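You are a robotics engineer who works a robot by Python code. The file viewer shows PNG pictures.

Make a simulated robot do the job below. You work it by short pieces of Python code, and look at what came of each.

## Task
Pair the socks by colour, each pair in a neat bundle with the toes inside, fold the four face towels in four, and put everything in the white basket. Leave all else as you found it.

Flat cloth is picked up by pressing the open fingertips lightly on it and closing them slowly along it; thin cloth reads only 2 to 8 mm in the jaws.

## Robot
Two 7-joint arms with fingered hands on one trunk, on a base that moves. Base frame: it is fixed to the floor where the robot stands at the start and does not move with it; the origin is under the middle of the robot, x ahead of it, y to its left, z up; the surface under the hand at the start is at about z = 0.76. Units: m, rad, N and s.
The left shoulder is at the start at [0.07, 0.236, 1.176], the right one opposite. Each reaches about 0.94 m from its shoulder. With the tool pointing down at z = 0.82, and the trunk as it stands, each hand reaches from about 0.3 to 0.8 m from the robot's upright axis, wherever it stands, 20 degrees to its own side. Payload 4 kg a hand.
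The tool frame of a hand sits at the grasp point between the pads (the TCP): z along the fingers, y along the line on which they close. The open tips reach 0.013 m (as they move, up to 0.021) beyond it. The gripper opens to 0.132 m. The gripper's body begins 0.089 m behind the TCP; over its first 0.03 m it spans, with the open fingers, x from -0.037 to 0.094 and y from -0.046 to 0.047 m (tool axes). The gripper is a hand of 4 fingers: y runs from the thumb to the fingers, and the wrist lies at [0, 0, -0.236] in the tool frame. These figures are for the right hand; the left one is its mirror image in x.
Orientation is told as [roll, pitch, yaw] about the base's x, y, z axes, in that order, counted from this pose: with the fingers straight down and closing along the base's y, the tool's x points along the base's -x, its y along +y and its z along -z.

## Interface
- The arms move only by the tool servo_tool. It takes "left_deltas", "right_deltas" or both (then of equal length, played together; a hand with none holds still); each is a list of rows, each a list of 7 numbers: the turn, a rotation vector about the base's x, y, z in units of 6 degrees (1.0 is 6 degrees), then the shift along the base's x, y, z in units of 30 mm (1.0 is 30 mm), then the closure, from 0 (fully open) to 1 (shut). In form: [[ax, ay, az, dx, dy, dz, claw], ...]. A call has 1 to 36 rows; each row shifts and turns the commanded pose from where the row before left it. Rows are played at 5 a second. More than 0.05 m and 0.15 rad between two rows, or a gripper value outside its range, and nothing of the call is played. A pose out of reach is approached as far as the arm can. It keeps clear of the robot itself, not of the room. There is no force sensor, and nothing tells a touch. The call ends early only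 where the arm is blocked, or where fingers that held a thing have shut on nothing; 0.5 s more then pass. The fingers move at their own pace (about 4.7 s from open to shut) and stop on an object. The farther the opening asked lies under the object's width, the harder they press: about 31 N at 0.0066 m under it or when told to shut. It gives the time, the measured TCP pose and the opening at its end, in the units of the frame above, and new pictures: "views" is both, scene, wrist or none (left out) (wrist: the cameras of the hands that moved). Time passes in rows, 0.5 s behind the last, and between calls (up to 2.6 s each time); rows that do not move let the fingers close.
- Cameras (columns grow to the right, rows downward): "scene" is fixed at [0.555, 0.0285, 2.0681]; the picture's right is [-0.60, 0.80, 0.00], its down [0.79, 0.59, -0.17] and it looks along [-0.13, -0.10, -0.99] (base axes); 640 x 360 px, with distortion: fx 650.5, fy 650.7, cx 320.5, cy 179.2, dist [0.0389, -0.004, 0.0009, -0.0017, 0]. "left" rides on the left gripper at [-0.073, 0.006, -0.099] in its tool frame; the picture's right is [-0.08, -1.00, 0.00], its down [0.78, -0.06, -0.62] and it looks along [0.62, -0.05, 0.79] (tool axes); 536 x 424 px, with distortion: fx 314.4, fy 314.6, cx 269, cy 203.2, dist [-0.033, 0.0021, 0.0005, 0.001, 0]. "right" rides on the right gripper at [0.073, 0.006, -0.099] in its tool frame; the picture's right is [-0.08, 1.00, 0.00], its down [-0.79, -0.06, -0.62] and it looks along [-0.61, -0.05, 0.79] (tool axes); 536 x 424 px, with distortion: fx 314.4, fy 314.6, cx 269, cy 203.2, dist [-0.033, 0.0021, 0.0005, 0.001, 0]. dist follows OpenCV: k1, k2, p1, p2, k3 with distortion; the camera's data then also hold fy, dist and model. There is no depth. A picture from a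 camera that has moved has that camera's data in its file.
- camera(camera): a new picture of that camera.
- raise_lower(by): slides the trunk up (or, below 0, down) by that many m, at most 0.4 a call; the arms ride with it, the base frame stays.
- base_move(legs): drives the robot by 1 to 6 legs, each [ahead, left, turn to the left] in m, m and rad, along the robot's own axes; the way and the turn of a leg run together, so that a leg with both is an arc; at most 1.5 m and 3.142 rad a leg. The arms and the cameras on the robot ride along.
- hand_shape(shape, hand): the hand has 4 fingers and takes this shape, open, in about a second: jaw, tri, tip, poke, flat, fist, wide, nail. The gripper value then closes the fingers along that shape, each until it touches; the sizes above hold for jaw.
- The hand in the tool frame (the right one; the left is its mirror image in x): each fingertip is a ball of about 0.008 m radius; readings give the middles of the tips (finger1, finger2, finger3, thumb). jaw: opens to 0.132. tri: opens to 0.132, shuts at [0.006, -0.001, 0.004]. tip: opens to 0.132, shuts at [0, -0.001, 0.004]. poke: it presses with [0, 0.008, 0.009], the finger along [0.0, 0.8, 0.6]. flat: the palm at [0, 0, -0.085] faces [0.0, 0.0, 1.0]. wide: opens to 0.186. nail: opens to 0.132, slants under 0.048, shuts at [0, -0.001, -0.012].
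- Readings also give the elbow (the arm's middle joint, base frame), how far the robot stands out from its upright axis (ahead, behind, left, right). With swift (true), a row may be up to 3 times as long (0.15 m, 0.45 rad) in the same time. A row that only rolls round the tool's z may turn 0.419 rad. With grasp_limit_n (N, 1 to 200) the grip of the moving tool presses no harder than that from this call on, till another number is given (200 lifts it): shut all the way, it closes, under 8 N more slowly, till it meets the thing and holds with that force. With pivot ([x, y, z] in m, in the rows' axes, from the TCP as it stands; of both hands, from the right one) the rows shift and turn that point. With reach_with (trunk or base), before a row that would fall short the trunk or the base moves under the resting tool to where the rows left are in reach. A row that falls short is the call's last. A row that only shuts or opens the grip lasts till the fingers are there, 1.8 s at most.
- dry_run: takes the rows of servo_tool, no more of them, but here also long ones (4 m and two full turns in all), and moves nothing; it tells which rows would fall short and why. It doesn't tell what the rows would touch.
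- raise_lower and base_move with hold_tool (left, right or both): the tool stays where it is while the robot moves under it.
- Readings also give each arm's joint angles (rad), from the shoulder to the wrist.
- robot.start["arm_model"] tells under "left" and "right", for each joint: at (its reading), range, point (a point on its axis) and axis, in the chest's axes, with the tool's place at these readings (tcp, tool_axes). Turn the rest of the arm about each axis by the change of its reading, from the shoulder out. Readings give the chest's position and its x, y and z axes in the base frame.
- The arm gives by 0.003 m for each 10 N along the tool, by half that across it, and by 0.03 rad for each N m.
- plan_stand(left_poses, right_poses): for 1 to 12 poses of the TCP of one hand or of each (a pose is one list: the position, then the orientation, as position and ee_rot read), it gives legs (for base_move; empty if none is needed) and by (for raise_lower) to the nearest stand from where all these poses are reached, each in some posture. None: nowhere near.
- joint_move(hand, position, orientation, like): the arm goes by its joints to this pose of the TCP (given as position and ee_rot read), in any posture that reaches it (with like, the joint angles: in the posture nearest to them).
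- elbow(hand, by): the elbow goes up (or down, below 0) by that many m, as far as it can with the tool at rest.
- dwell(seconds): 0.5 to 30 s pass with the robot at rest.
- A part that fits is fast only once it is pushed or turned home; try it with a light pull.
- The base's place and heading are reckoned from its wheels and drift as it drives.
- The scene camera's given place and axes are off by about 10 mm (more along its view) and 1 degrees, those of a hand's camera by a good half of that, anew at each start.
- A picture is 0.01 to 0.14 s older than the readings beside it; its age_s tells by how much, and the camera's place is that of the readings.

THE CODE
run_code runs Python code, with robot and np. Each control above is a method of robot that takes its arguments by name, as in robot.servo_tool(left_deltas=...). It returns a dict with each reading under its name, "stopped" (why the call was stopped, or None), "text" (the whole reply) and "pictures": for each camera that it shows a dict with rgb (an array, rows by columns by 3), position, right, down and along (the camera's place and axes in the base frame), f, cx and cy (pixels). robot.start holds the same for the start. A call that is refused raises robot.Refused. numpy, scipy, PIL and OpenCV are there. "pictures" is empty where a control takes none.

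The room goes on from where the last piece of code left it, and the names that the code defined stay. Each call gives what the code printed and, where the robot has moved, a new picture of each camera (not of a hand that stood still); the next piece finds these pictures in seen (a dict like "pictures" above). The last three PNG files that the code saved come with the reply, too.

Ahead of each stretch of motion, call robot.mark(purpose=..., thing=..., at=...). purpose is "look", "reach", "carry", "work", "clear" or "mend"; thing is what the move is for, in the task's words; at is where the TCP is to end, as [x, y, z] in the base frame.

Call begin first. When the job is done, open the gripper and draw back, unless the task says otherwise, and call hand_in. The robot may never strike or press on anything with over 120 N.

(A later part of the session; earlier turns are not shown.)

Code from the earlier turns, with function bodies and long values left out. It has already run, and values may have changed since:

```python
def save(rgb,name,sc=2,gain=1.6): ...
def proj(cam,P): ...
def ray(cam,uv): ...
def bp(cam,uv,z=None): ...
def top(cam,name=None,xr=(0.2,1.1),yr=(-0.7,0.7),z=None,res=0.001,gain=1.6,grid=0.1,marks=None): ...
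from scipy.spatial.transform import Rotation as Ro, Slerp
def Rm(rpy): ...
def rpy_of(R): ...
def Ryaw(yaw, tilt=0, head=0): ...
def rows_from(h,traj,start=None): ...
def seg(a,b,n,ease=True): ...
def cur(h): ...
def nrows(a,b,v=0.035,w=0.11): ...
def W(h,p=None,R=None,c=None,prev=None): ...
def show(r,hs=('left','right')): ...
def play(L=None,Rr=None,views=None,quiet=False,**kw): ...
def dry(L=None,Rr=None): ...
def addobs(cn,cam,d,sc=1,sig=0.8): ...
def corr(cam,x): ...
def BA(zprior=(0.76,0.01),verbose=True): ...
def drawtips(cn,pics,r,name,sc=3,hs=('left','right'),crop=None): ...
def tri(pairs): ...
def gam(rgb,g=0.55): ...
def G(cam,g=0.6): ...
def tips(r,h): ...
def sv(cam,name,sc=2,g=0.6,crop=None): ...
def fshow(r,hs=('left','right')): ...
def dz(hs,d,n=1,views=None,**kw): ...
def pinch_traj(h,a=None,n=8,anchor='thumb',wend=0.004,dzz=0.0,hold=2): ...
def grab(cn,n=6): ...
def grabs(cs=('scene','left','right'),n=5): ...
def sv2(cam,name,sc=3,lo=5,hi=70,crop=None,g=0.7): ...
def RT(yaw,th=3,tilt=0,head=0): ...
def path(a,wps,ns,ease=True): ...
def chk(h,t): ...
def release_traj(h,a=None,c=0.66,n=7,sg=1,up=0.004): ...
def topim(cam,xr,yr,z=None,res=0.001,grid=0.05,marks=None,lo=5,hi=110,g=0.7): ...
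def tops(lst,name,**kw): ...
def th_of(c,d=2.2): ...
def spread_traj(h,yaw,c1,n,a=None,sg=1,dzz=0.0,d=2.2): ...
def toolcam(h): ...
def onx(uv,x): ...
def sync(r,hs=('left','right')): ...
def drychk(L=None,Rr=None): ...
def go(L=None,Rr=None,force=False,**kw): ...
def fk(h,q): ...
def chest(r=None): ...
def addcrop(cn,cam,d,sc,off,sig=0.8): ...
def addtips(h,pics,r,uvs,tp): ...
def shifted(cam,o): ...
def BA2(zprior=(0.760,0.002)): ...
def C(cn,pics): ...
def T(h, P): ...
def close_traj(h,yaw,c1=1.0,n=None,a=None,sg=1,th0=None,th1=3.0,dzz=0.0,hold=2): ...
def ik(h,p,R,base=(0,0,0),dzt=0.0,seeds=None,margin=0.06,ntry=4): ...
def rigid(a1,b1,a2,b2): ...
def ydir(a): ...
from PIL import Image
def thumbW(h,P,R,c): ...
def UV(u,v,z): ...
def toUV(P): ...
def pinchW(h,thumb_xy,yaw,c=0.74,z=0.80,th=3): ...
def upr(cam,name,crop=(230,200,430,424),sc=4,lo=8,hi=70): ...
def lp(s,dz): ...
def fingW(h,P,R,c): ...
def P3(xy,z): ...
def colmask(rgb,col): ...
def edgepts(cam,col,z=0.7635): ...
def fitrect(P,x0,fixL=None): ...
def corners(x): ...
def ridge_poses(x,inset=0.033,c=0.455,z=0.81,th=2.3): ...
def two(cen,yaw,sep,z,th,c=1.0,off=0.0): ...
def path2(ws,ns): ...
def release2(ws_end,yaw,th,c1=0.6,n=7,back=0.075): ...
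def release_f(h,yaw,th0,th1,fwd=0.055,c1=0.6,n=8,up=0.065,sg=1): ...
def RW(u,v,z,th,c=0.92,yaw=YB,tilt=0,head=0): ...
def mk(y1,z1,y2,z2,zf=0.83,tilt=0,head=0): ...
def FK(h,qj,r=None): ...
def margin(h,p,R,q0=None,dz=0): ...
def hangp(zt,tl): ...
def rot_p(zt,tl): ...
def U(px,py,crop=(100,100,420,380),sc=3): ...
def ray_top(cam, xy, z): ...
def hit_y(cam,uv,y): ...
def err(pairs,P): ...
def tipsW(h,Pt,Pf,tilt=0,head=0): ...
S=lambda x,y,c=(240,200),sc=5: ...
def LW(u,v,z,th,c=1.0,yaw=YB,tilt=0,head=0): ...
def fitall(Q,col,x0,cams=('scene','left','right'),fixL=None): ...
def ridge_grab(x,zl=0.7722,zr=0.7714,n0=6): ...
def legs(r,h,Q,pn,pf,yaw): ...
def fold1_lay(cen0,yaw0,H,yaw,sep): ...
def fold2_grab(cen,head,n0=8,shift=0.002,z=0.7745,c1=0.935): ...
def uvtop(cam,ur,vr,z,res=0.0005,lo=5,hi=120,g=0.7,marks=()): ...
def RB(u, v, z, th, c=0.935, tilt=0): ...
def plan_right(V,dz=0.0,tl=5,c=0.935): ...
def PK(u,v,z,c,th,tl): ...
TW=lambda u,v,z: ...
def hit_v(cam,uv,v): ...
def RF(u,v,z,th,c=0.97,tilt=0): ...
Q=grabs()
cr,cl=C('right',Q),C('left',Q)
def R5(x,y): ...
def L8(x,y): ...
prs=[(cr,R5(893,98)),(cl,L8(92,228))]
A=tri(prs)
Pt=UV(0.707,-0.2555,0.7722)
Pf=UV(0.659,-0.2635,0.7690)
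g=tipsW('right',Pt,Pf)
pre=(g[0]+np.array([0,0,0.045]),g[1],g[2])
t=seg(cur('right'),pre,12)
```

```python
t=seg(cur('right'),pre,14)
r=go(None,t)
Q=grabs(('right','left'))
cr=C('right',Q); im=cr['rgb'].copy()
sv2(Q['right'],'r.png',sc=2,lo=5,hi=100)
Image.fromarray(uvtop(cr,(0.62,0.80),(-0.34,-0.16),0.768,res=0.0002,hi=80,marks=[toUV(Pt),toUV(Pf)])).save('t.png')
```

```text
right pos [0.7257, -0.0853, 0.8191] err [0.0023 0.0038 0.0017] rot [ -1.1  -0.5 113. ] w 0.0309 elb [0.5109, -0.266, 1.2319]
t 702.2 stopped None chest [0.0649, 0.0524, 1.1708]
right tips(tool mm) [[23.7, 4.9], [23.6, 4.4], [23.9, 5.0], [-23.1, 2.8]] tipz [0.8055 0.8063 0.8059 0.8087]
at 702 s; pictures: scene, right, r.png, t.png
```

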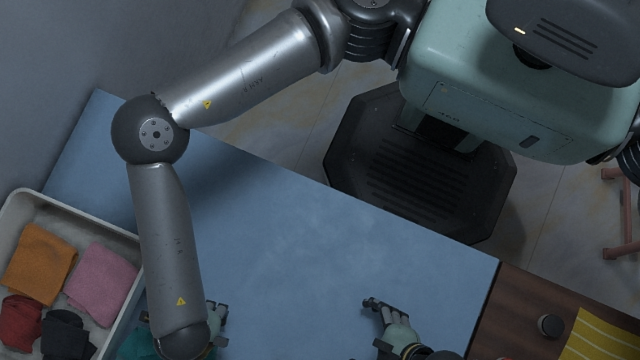

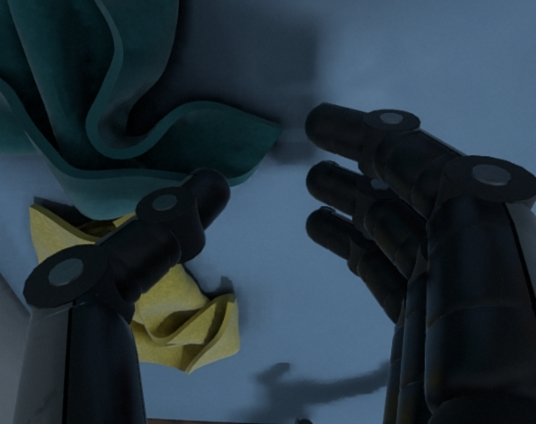

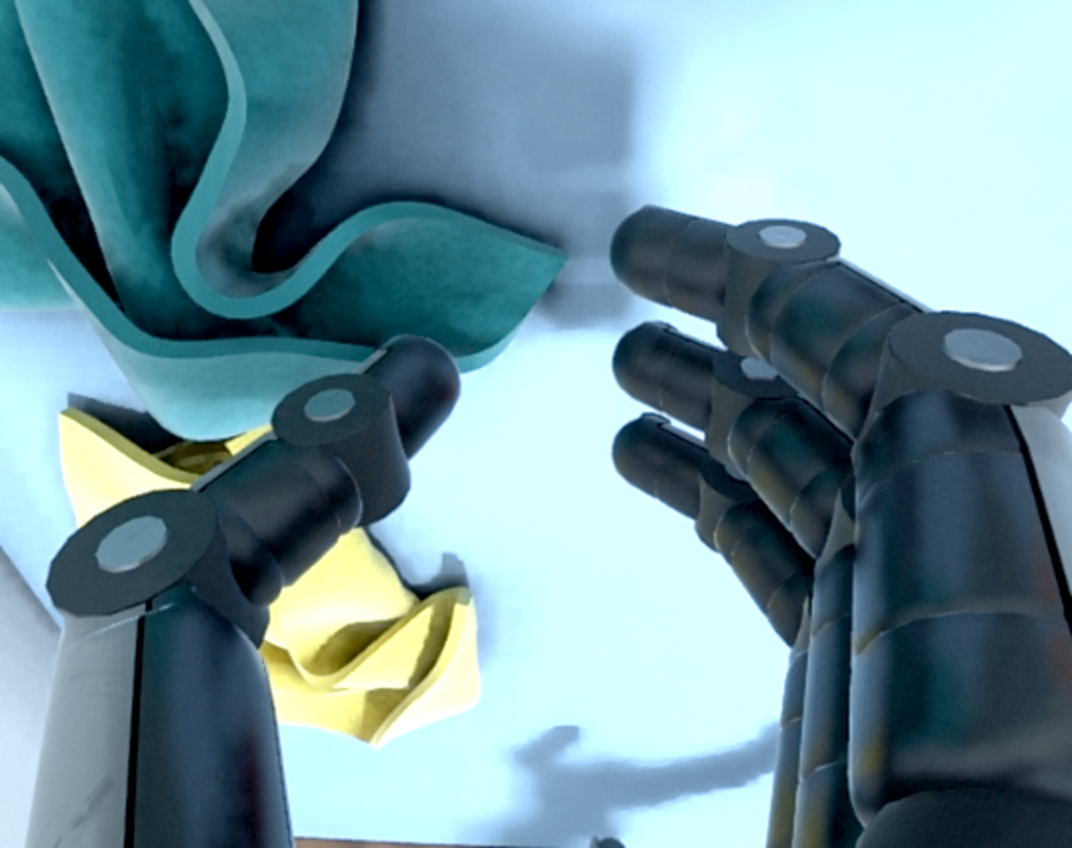

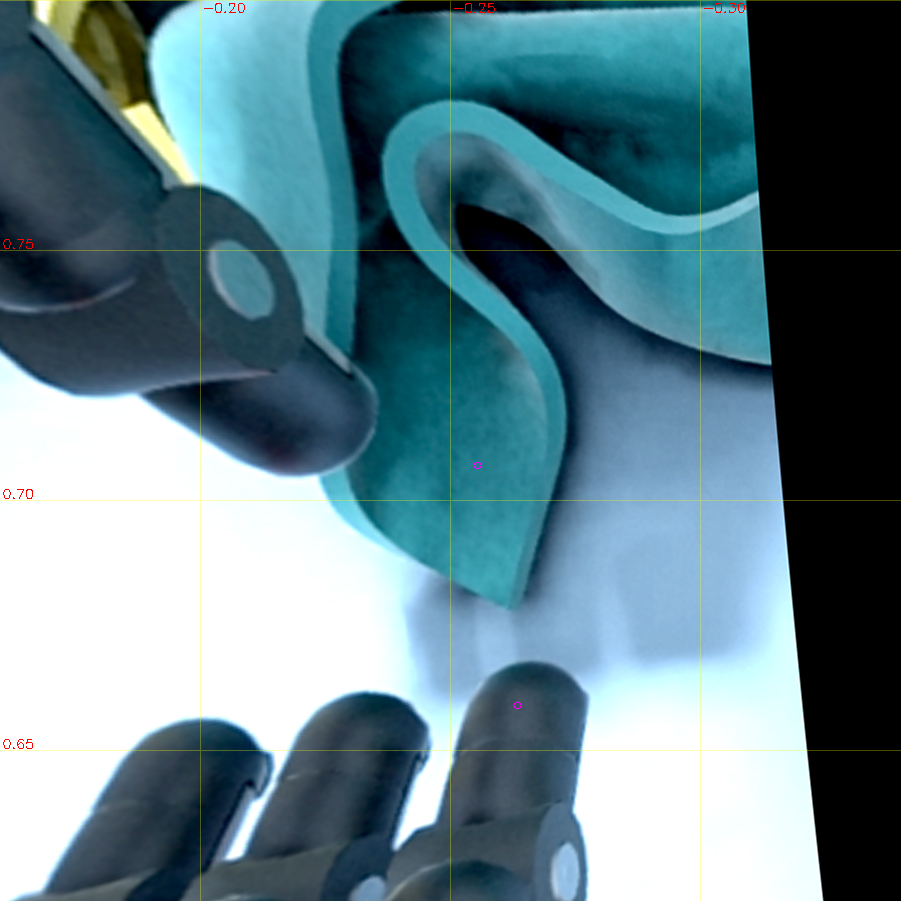

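```python
d=(Pf-Pt); d[2]=0; d/=np.linalg.norm(d)
t=seg(cur('right'),g,5)+[g]
for i in range(1,8):
    f=i/7; s=0.0487+(0.0205-0.0487)*f
    Pti=Pt+np.array([0,0,0.001*f**2]); Pfi=Pt+d*s; Pfi[2]=0.7690
    t.append(tipsW('right',Pti,Pfi))
e=(t[-1][0],t[-1][1],1.0); t+=[e,e,e]
robot.mark(purpose='reach',thing='teal face towel corner',at=[float(x) for x in e[0]])
r=go(None,t)
Q=grabs(('right','left'))
sv2(Q['right'],'r.png',sc=2,lo=5,hi=100)
sv2(Q['left'],'l.png',sc=6,lo=5,hi=120,crop=(290,200,460,330))
```

```text
right pos [0.7385, -0.0803, 0.7739] err [0.0025 0.0035 0.0019] rot [ -8.3  -0.2 113. ] w 0.0044 elb [0.5091, -0.2823, 1.204]
t 706.2 stopped None chest [0.065, 0.0522, 1.1708]
right tips(tool mm) [[5.9, 2.3], [9.8, 5.4], [4.9, 3.5], [-3.0, -1.1]] tipz [0.7627 0.7591 0.7618 0.7674]
at 706 s; pictures: scene, right, r.png, l.png
```

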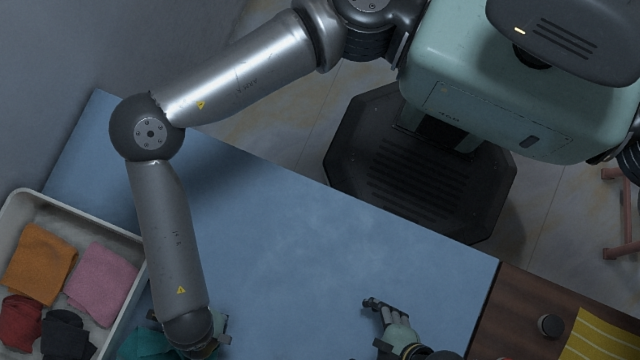

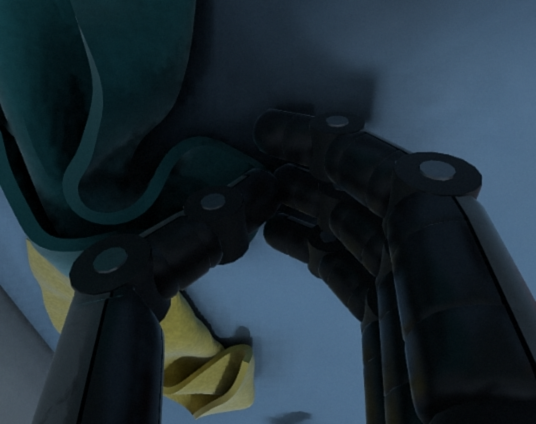

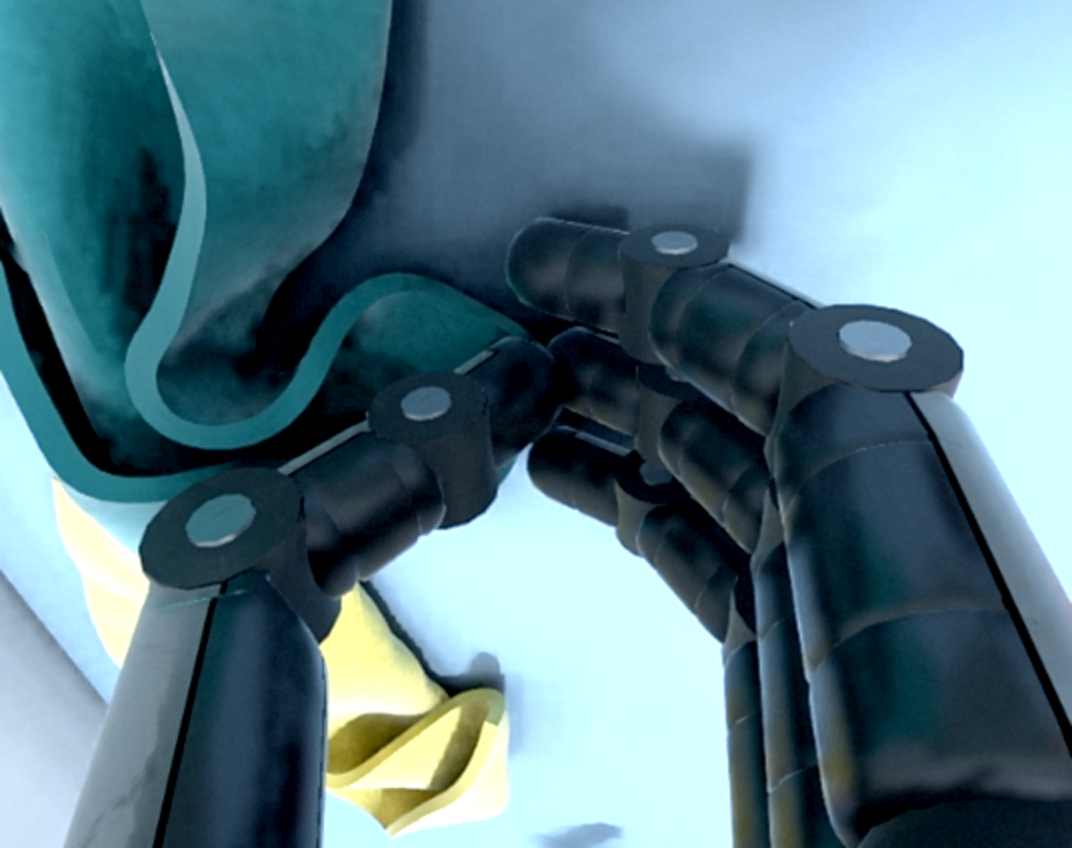

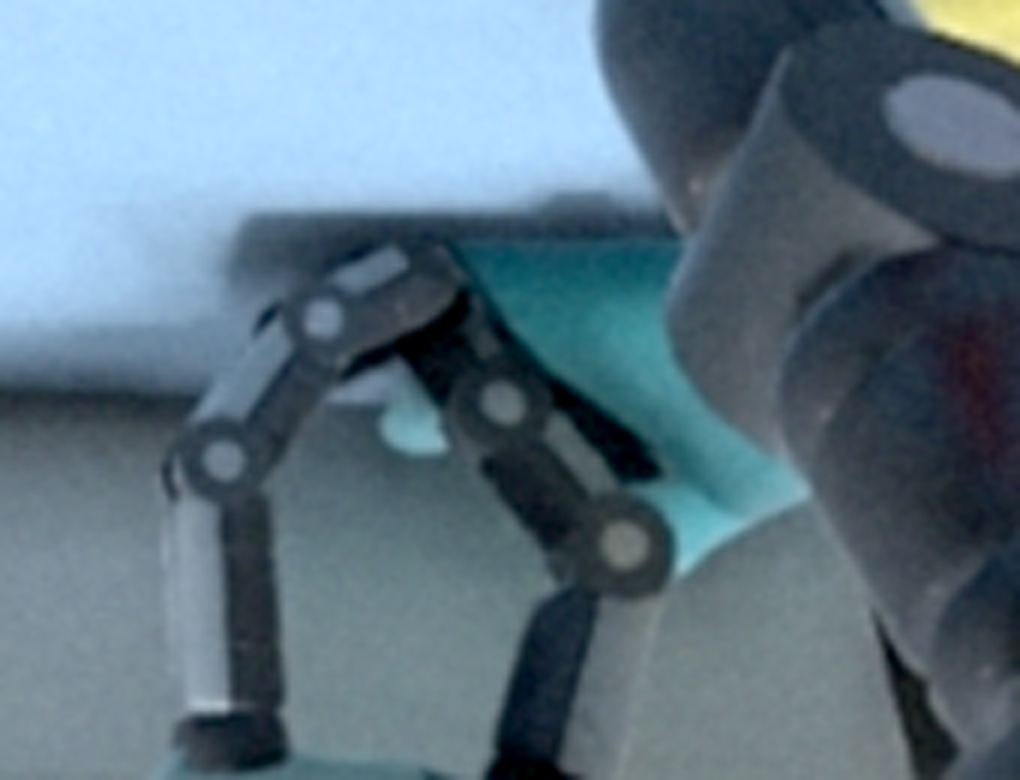

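```python
a=cur('right')
w=[(a[0]+np.array([-0.003,0,0.022]),a[1],0.86),RW(0.715,-0.232,0.825,-3,0.76,yaw=35,tilt=10,head=13.5)]
t=path(a,w,[3,11])
robot.mark(purpose='mend',thing='teal face towel corner',at=[float(x) for x in w[-1][0]])
r=go(None,t)
Q=grabs(('right','left'))
cr=C('right',Q)
sv2(Q['right'],'r.png',sc=2,lo=5,hi=100)
sv2(Q['left'],'l.png',sc=6,lo=5,hi=120,crop=(290,200,460,330))
Image.fromarray(uvtop(cr,(0.64,0.82),(-0.34,-0.16),0.768,res=0.0002,hi=80)).save('t.png')
```

```text
right pos [0.7519, -0.0495, 0.8246] err [0.0028 0.0037 0.0016] rot [-7.6 -9.4 35.2] w 0.0306 elb [0.5159, -0.2641, 1.2001]
t 709.5 stopped None chest [0.065, 0.0525, 1.171]
right tips(tool mm) [[23.9, 5.0], [24.0, 4.6], [24.2, 4.8], [-24.4, 3.4]] tipz [0.8048 0.809  0.8125 0.8165]
at 710 s; pictures: scene, right, r.png, l.png, t.png
```

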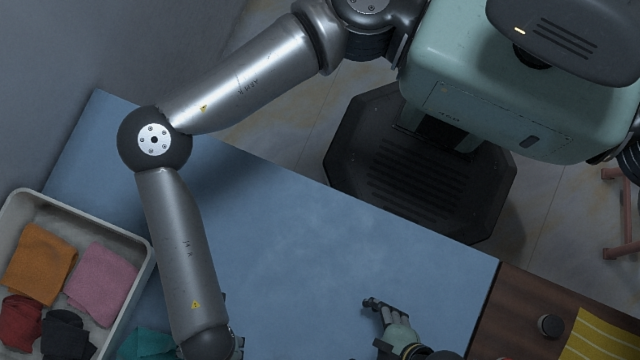

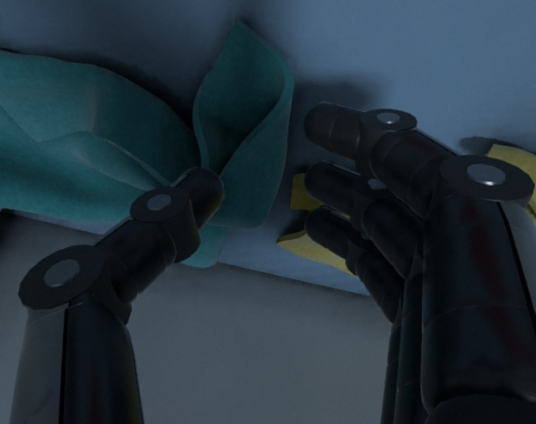

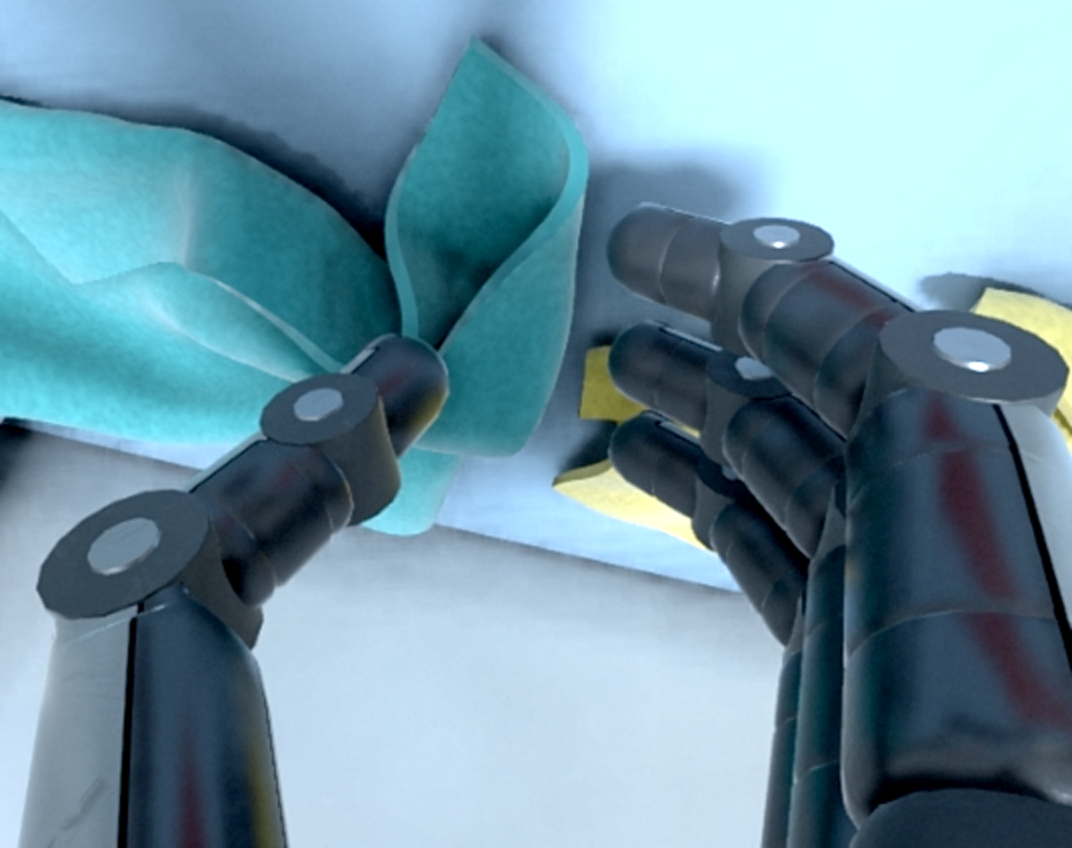

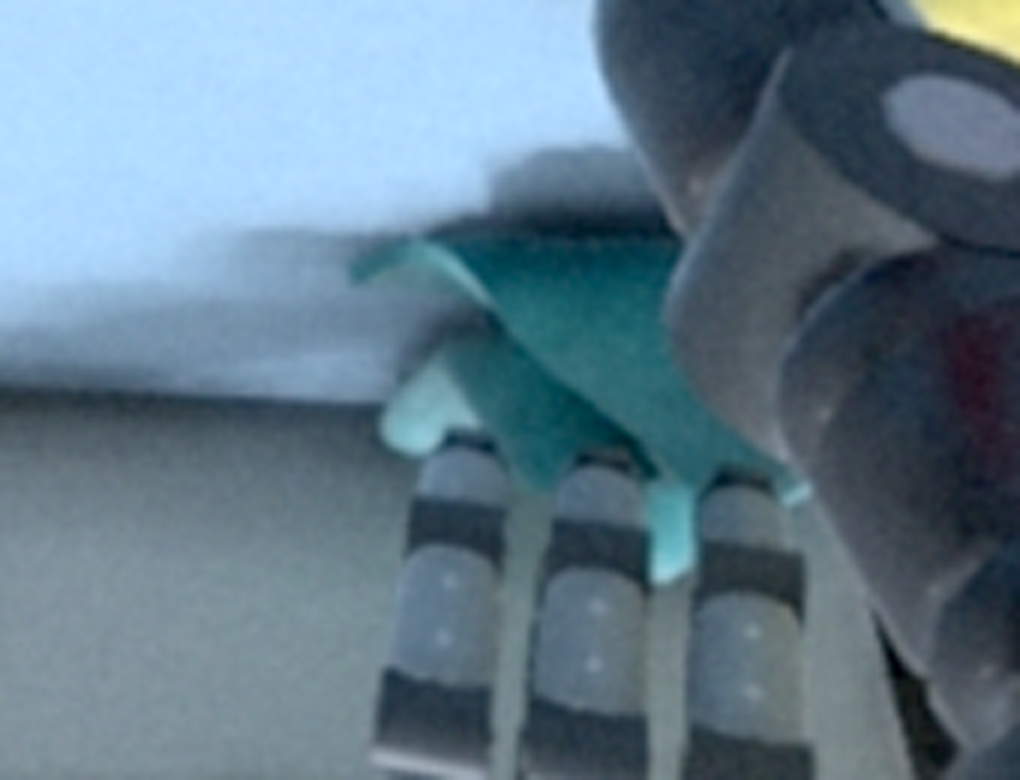

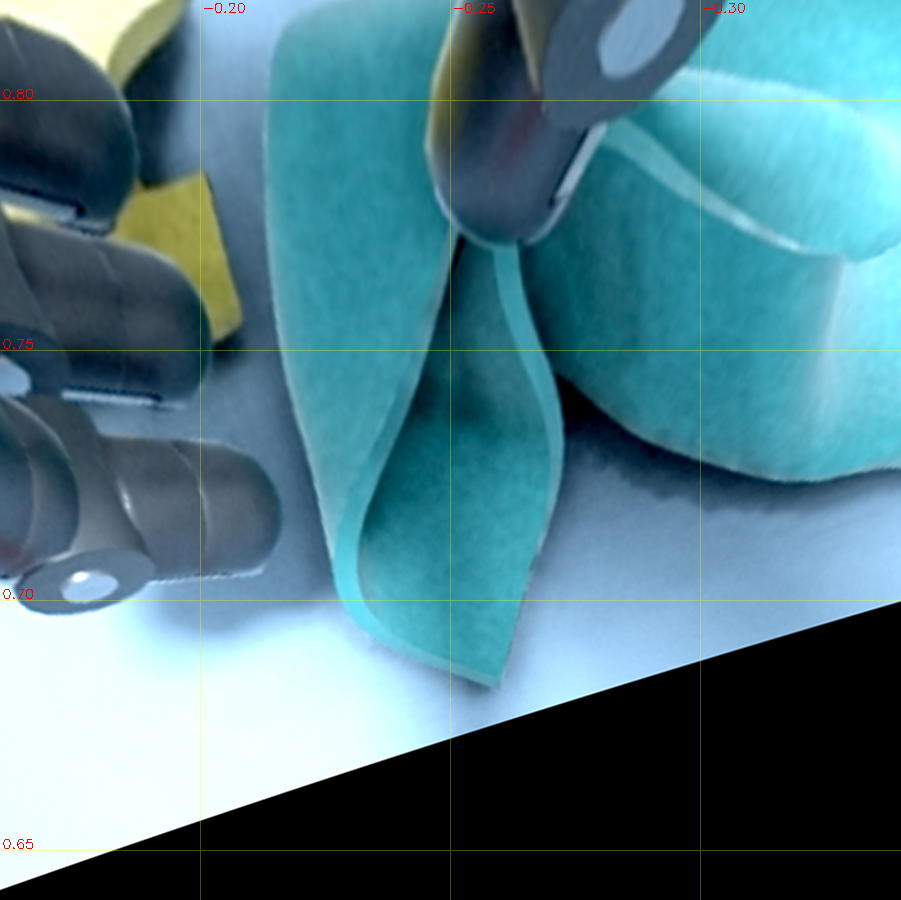

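```python
Pt0=UV(0.716,-0.250,0.7775); Pf0=UV(0.711,-0.205,0.7752)
Pt1=UV(0.715,-0.243,0.7775); Pf1=UV(0.7127,-0.2235,0.7756)
g=tipsW('right',Pt0,Pf0,15,20); g1=tipsW('right',Pt1,Pf1,15,20)
a=cur('right')
t=path(a,[(g[0]+np.array([0,0,0.022]),g[1],g[2]),g],[3,3])+[g]+seg(g,g1,6,False)
e=(g1[0],g1[1],1.0); t+=[e,e]
robot.mark(purpose='reach',thing='teal face towel corner',at=[float(x) for x in e[0]])
r=go(None,t)
Q=grabs(('right','left'))
sv2(Q['right'],'r.png',sc=2,lo=5,hi=100)
sv2(Q['left'],'l.png',sc=6,lo=5,hi=120,crop=(290,200,460,330))
```

```text
right pos [0.7489, -0.0517, 0.7785] err [0.0019 0.0036 0.0011] rot [ -2.6 -15.3  21.4] w 0.0 elb [0.5071, -0.2901, 1.1651]
t 713.7 stopped None chest [0.0649, 0.0523, 1.171]
right tips(tool mm) [[1.0, 4.6], [9.0, 6.4], [1.2, 4.1], [-9.2, 5.3]] tipz [0.76   0.7639 0.7729 0.7658]
at 714 s; pictures: scene, right, r.png, l.png
```

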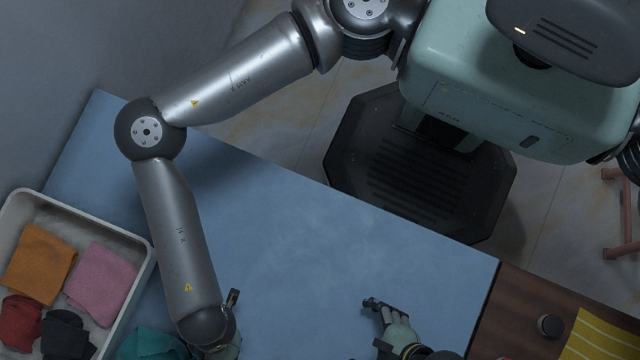

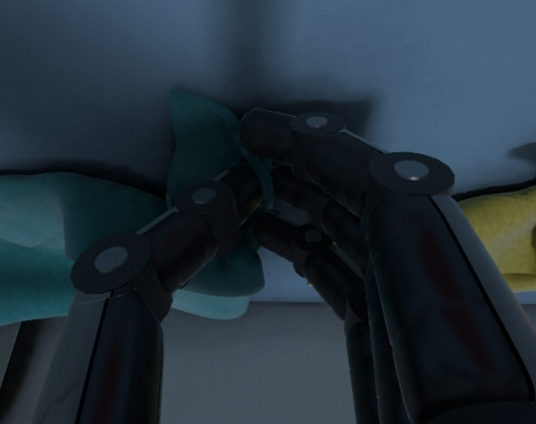

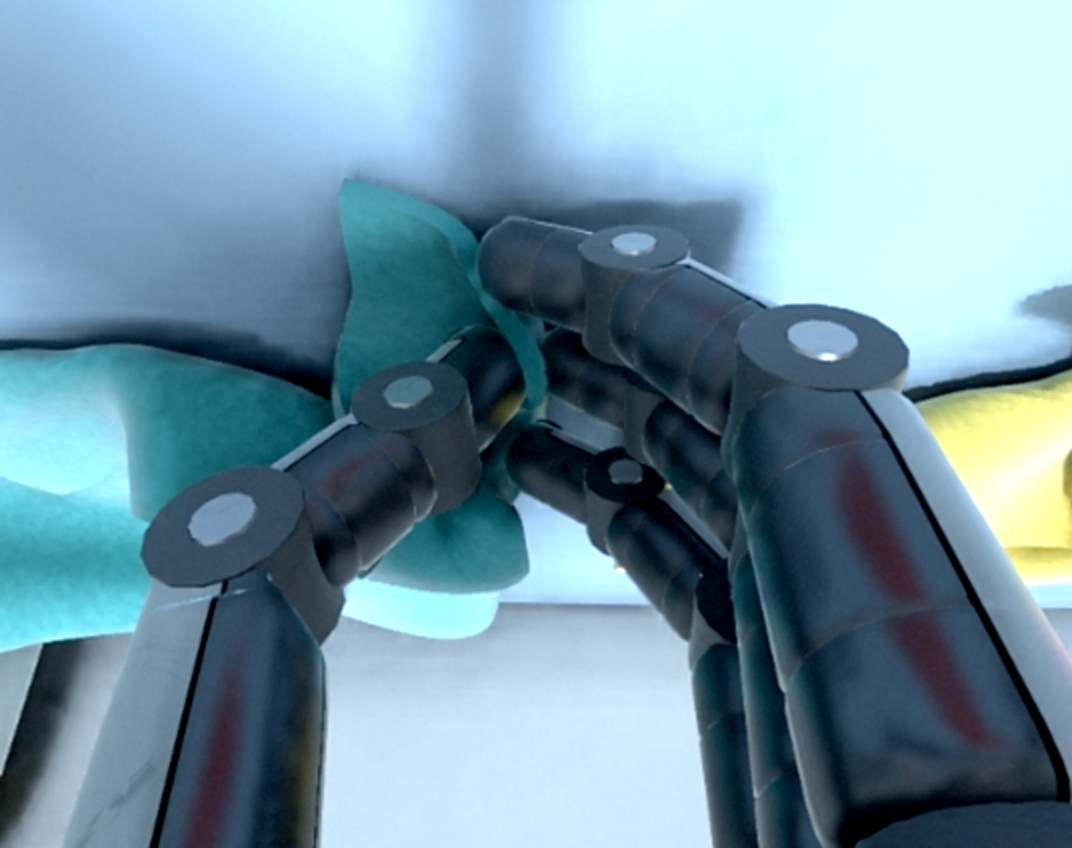

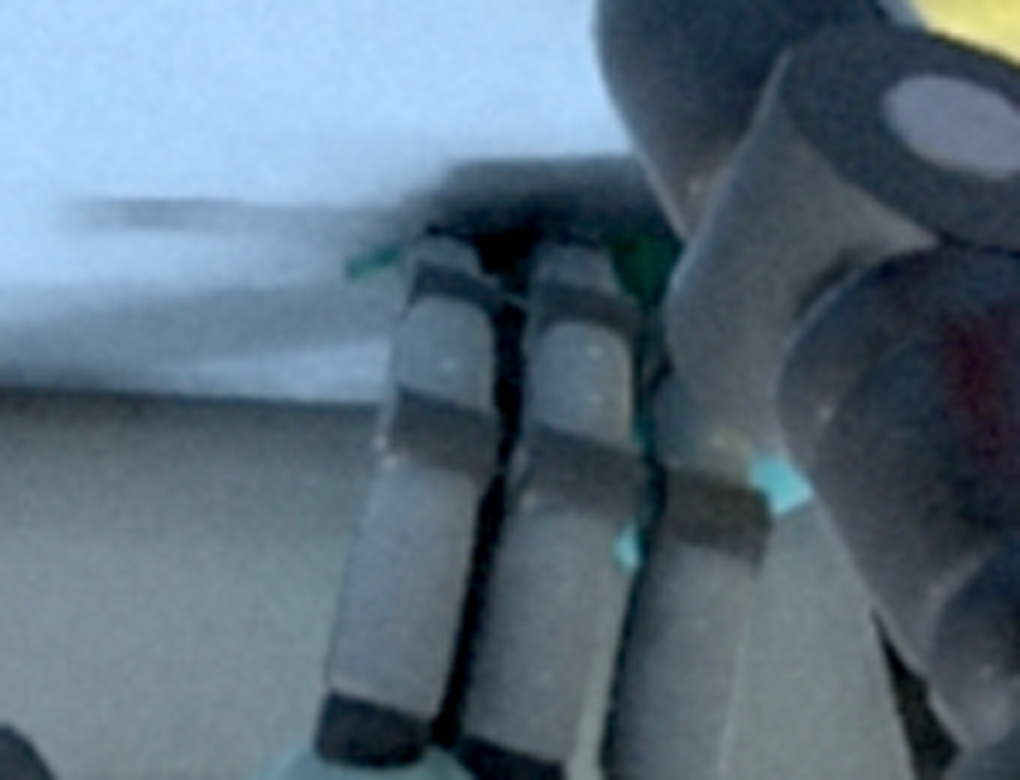

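```python
a=cur('right')
w=[RW(0.70,-0.24,0.84,-3,1.0,yaw=32,tilt=15,head=30),RW(0.61,-0.22,0.93,-3,1.0,yaw=68,tilt=17,head=68),RW(0.50,-0.185,0.965,-3,1.0,yaw=104,tilt=20,head=103.5)]
t=path(a,w,[4,7,7])
robot.mark(purpose='work',thing='teal face towel',at=[float(x) for x in w[-1][0]])
r=go(None,t)
Q=grabs()
sv2(Q['right'],'r.png',sc=2,lo=5,hi=100)
upr(Q['left'],'l.png',crop=(100,150,460,424),sc=3,hi=100)
sv2(Q['scene'],'s.png',sc=4,lo=5,hi=160,crop=(150,160,400,360))
```

```text
right pos [0.5314, -0.0545, 0.9648] err [0.0023 0.0032 0.0018] rot [ -4.  -20.1 104. ] w 0.0 elb [0.406, -0.422, 1.234]
t 717.9 stopped None chest [0.064, 0.052, 1.1716]
right tips(tool mm) [[1.0, 4.6], [9.8, 6.9], [-0.6, 3.9], [-7.7, 3.7]] tipz [0.9446 0.9496 0.9614 0.9538]
at 718 s; pictures: scene, right, r.png, l.png, s.png
```

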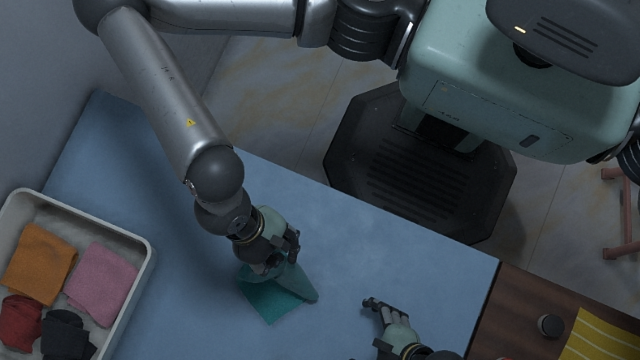

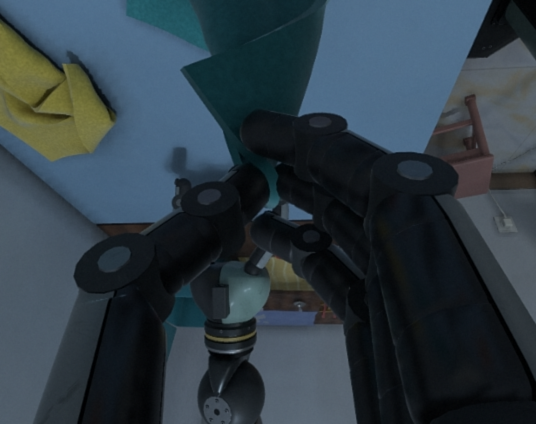

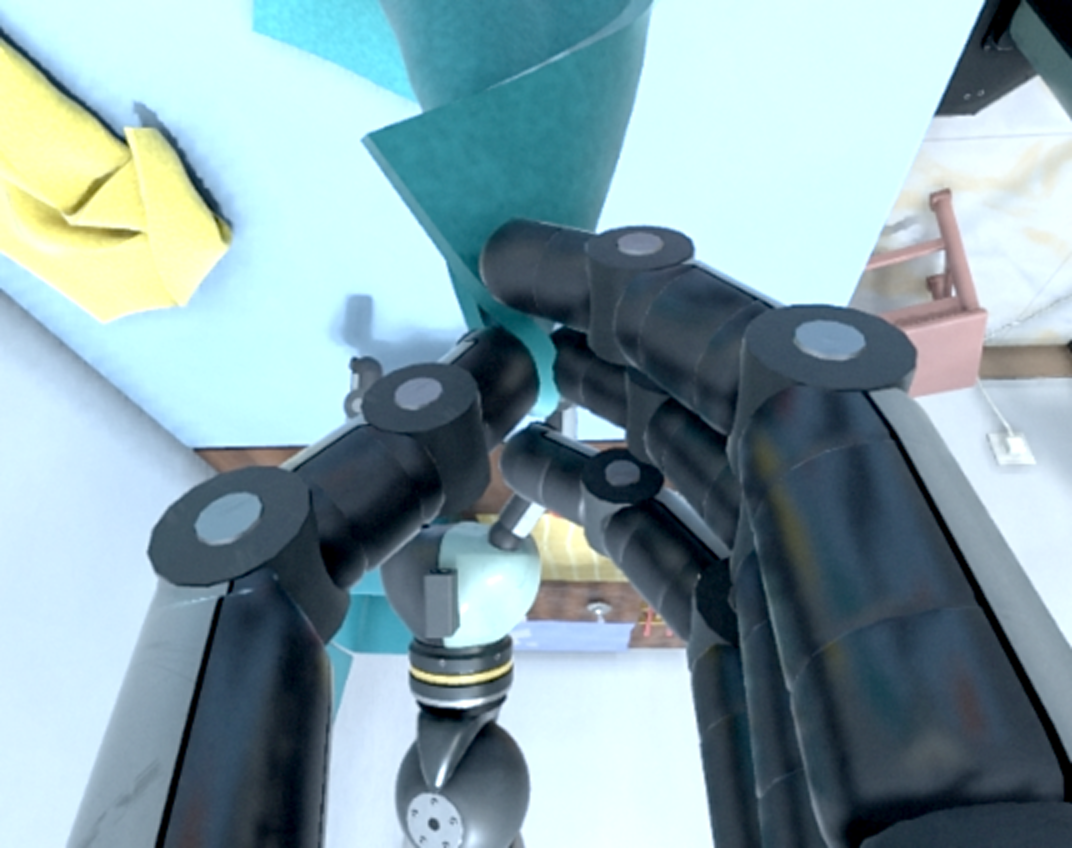

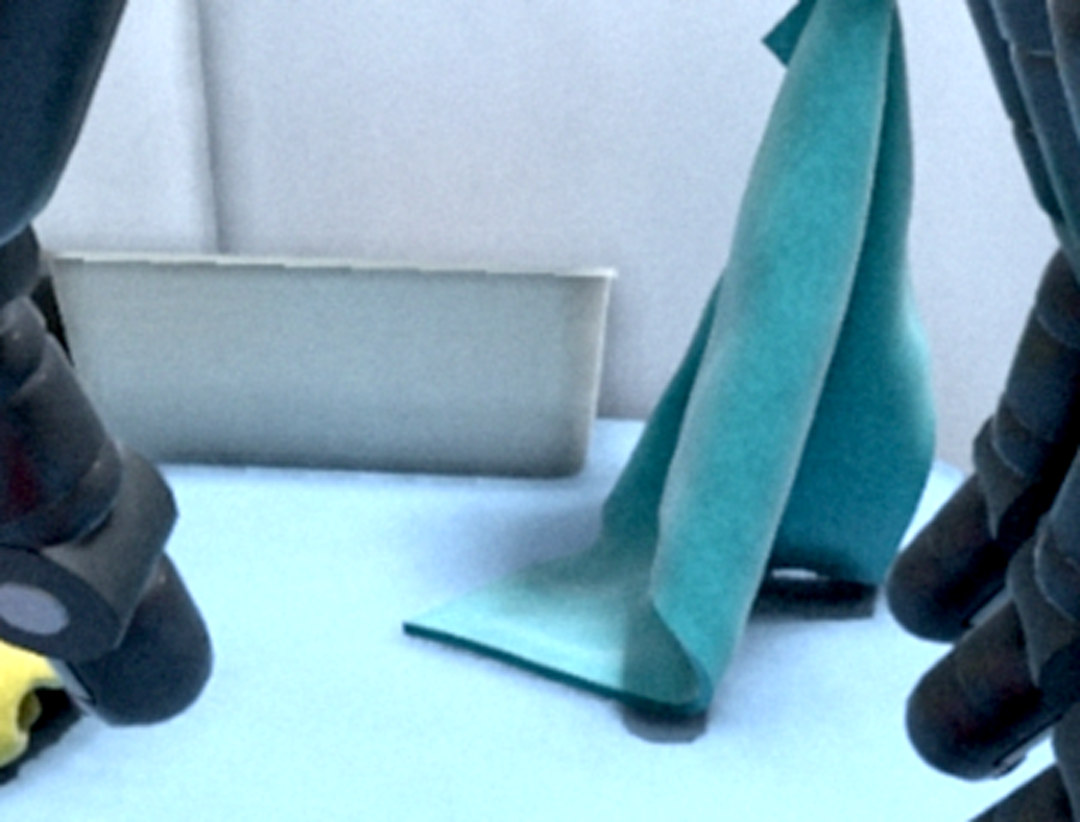

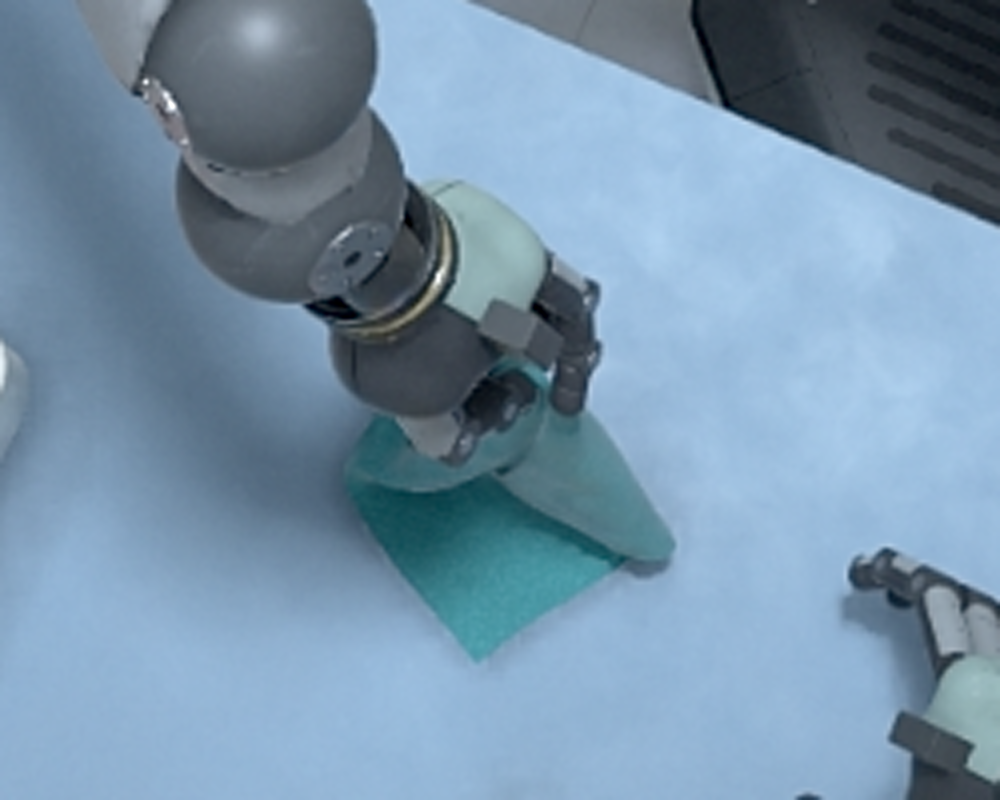

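```python
cs,cl,cr=C('scene',Q),C('left',Q),C('right',Q)
sv2(Q['scene'],'s.png',sc=10,lo=20,hi=110,crop=(225,240,335,335))
upr(Q['left'],'l.png',crop=(140,170,340,370),sc=5,lo=5,hi=70)
UL=lambda x,y: U(x,y,(100,150,460,424),3)
S4=lambda x,y:(150+x/4-0.5,160+y/4-0.5)
for nm,pl,ps in (('C',(655,597),(612,554)),('tube',(705,705),(668,552)),('D',(405,627),(478,660))):
    prs=[(cl,UL(*pl)),(cs,S4(*ps))]; P=tri(prs); print(nm,toUV(P).round(4),P[2].round(4),[np.round(proj(c,P)-np.array(p),1) for c,p in prs])
```

```text
C [ 0.5567 -0.1193] 0.791 [array([0.5, 0. ]), array([ 0.1, -0.2])]
tube [ 0.5439 -0.0948] 0.7707 [array([2. , 0.2]), array([ 0.4, -0.7])]
D [ 0.6325 -0.1584] 0.763 [array([-2.6, -0.1]), array([-0.3,  1.3])]
at 718 s; pictures: s.png, l.png
```

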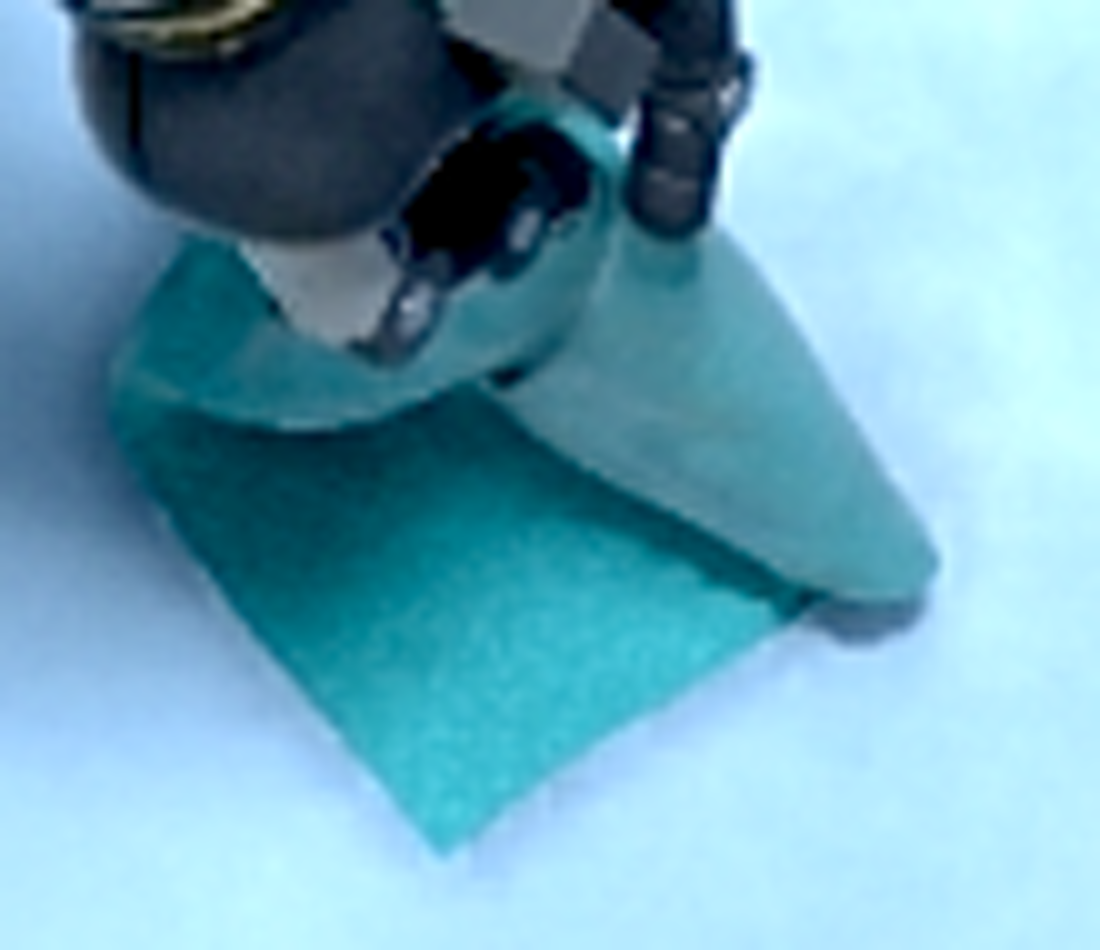

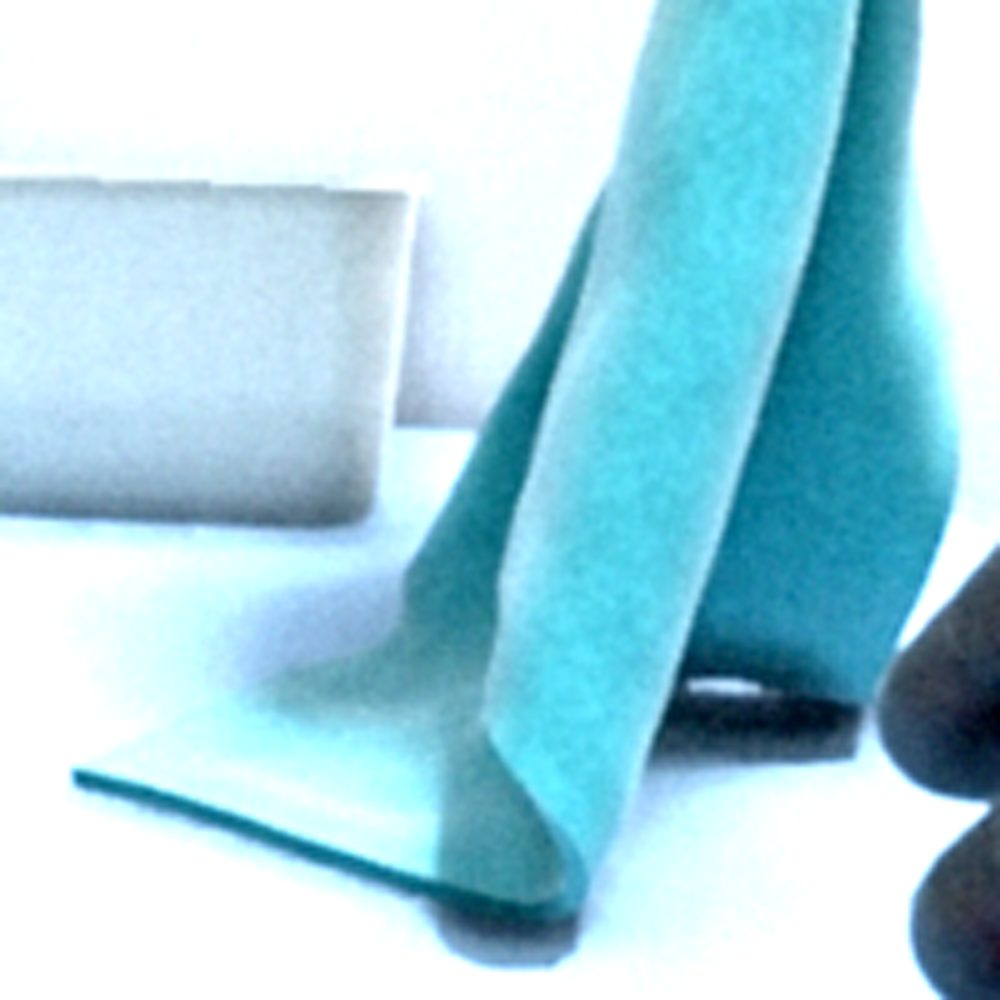

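```python
a=cur('right')
w=RW(0.535,-0.265,0.965,0,1.0,yaw=180,tilt=20,head=103.5)
t=seg(a,w,13)
robot.mark(purpose='work',thing='teal face towel',at=[float(x) for x in w[0]])
r=go(None,t)
Q=grabs()
sv2(Q['right'],'r.png',sc=2,lo=5,hi=100)
upr(Q['left'],'l.png',crop=(130,180,380,424),sc=4,lo=5,hi=90)
sv2(Q['scene'],'s.png',sc=7,lo=15,hi=120,crop=(180,220,340,340))
```

```text
right pos [0.5844, -0.1248, 0.9642] err [0.0026 0.0025 0.0012] rot [ -20.3   -4.9 -179.4] w 0.0 elb [0.393, -0.4299, 1.2441]
t 721.1 stopped None chest [0.0642, 0.0518, 1.1712]
right tips(tool mm) [[1.0, 4.6], [9.8, 6.9], [-0.6, 3.9], [-7.7, 3.7]] tipz [0.9496 0.9463 0.9548 0.9554]
at 721 s; pictures: scene, right, r.png, l.png, s.png
```

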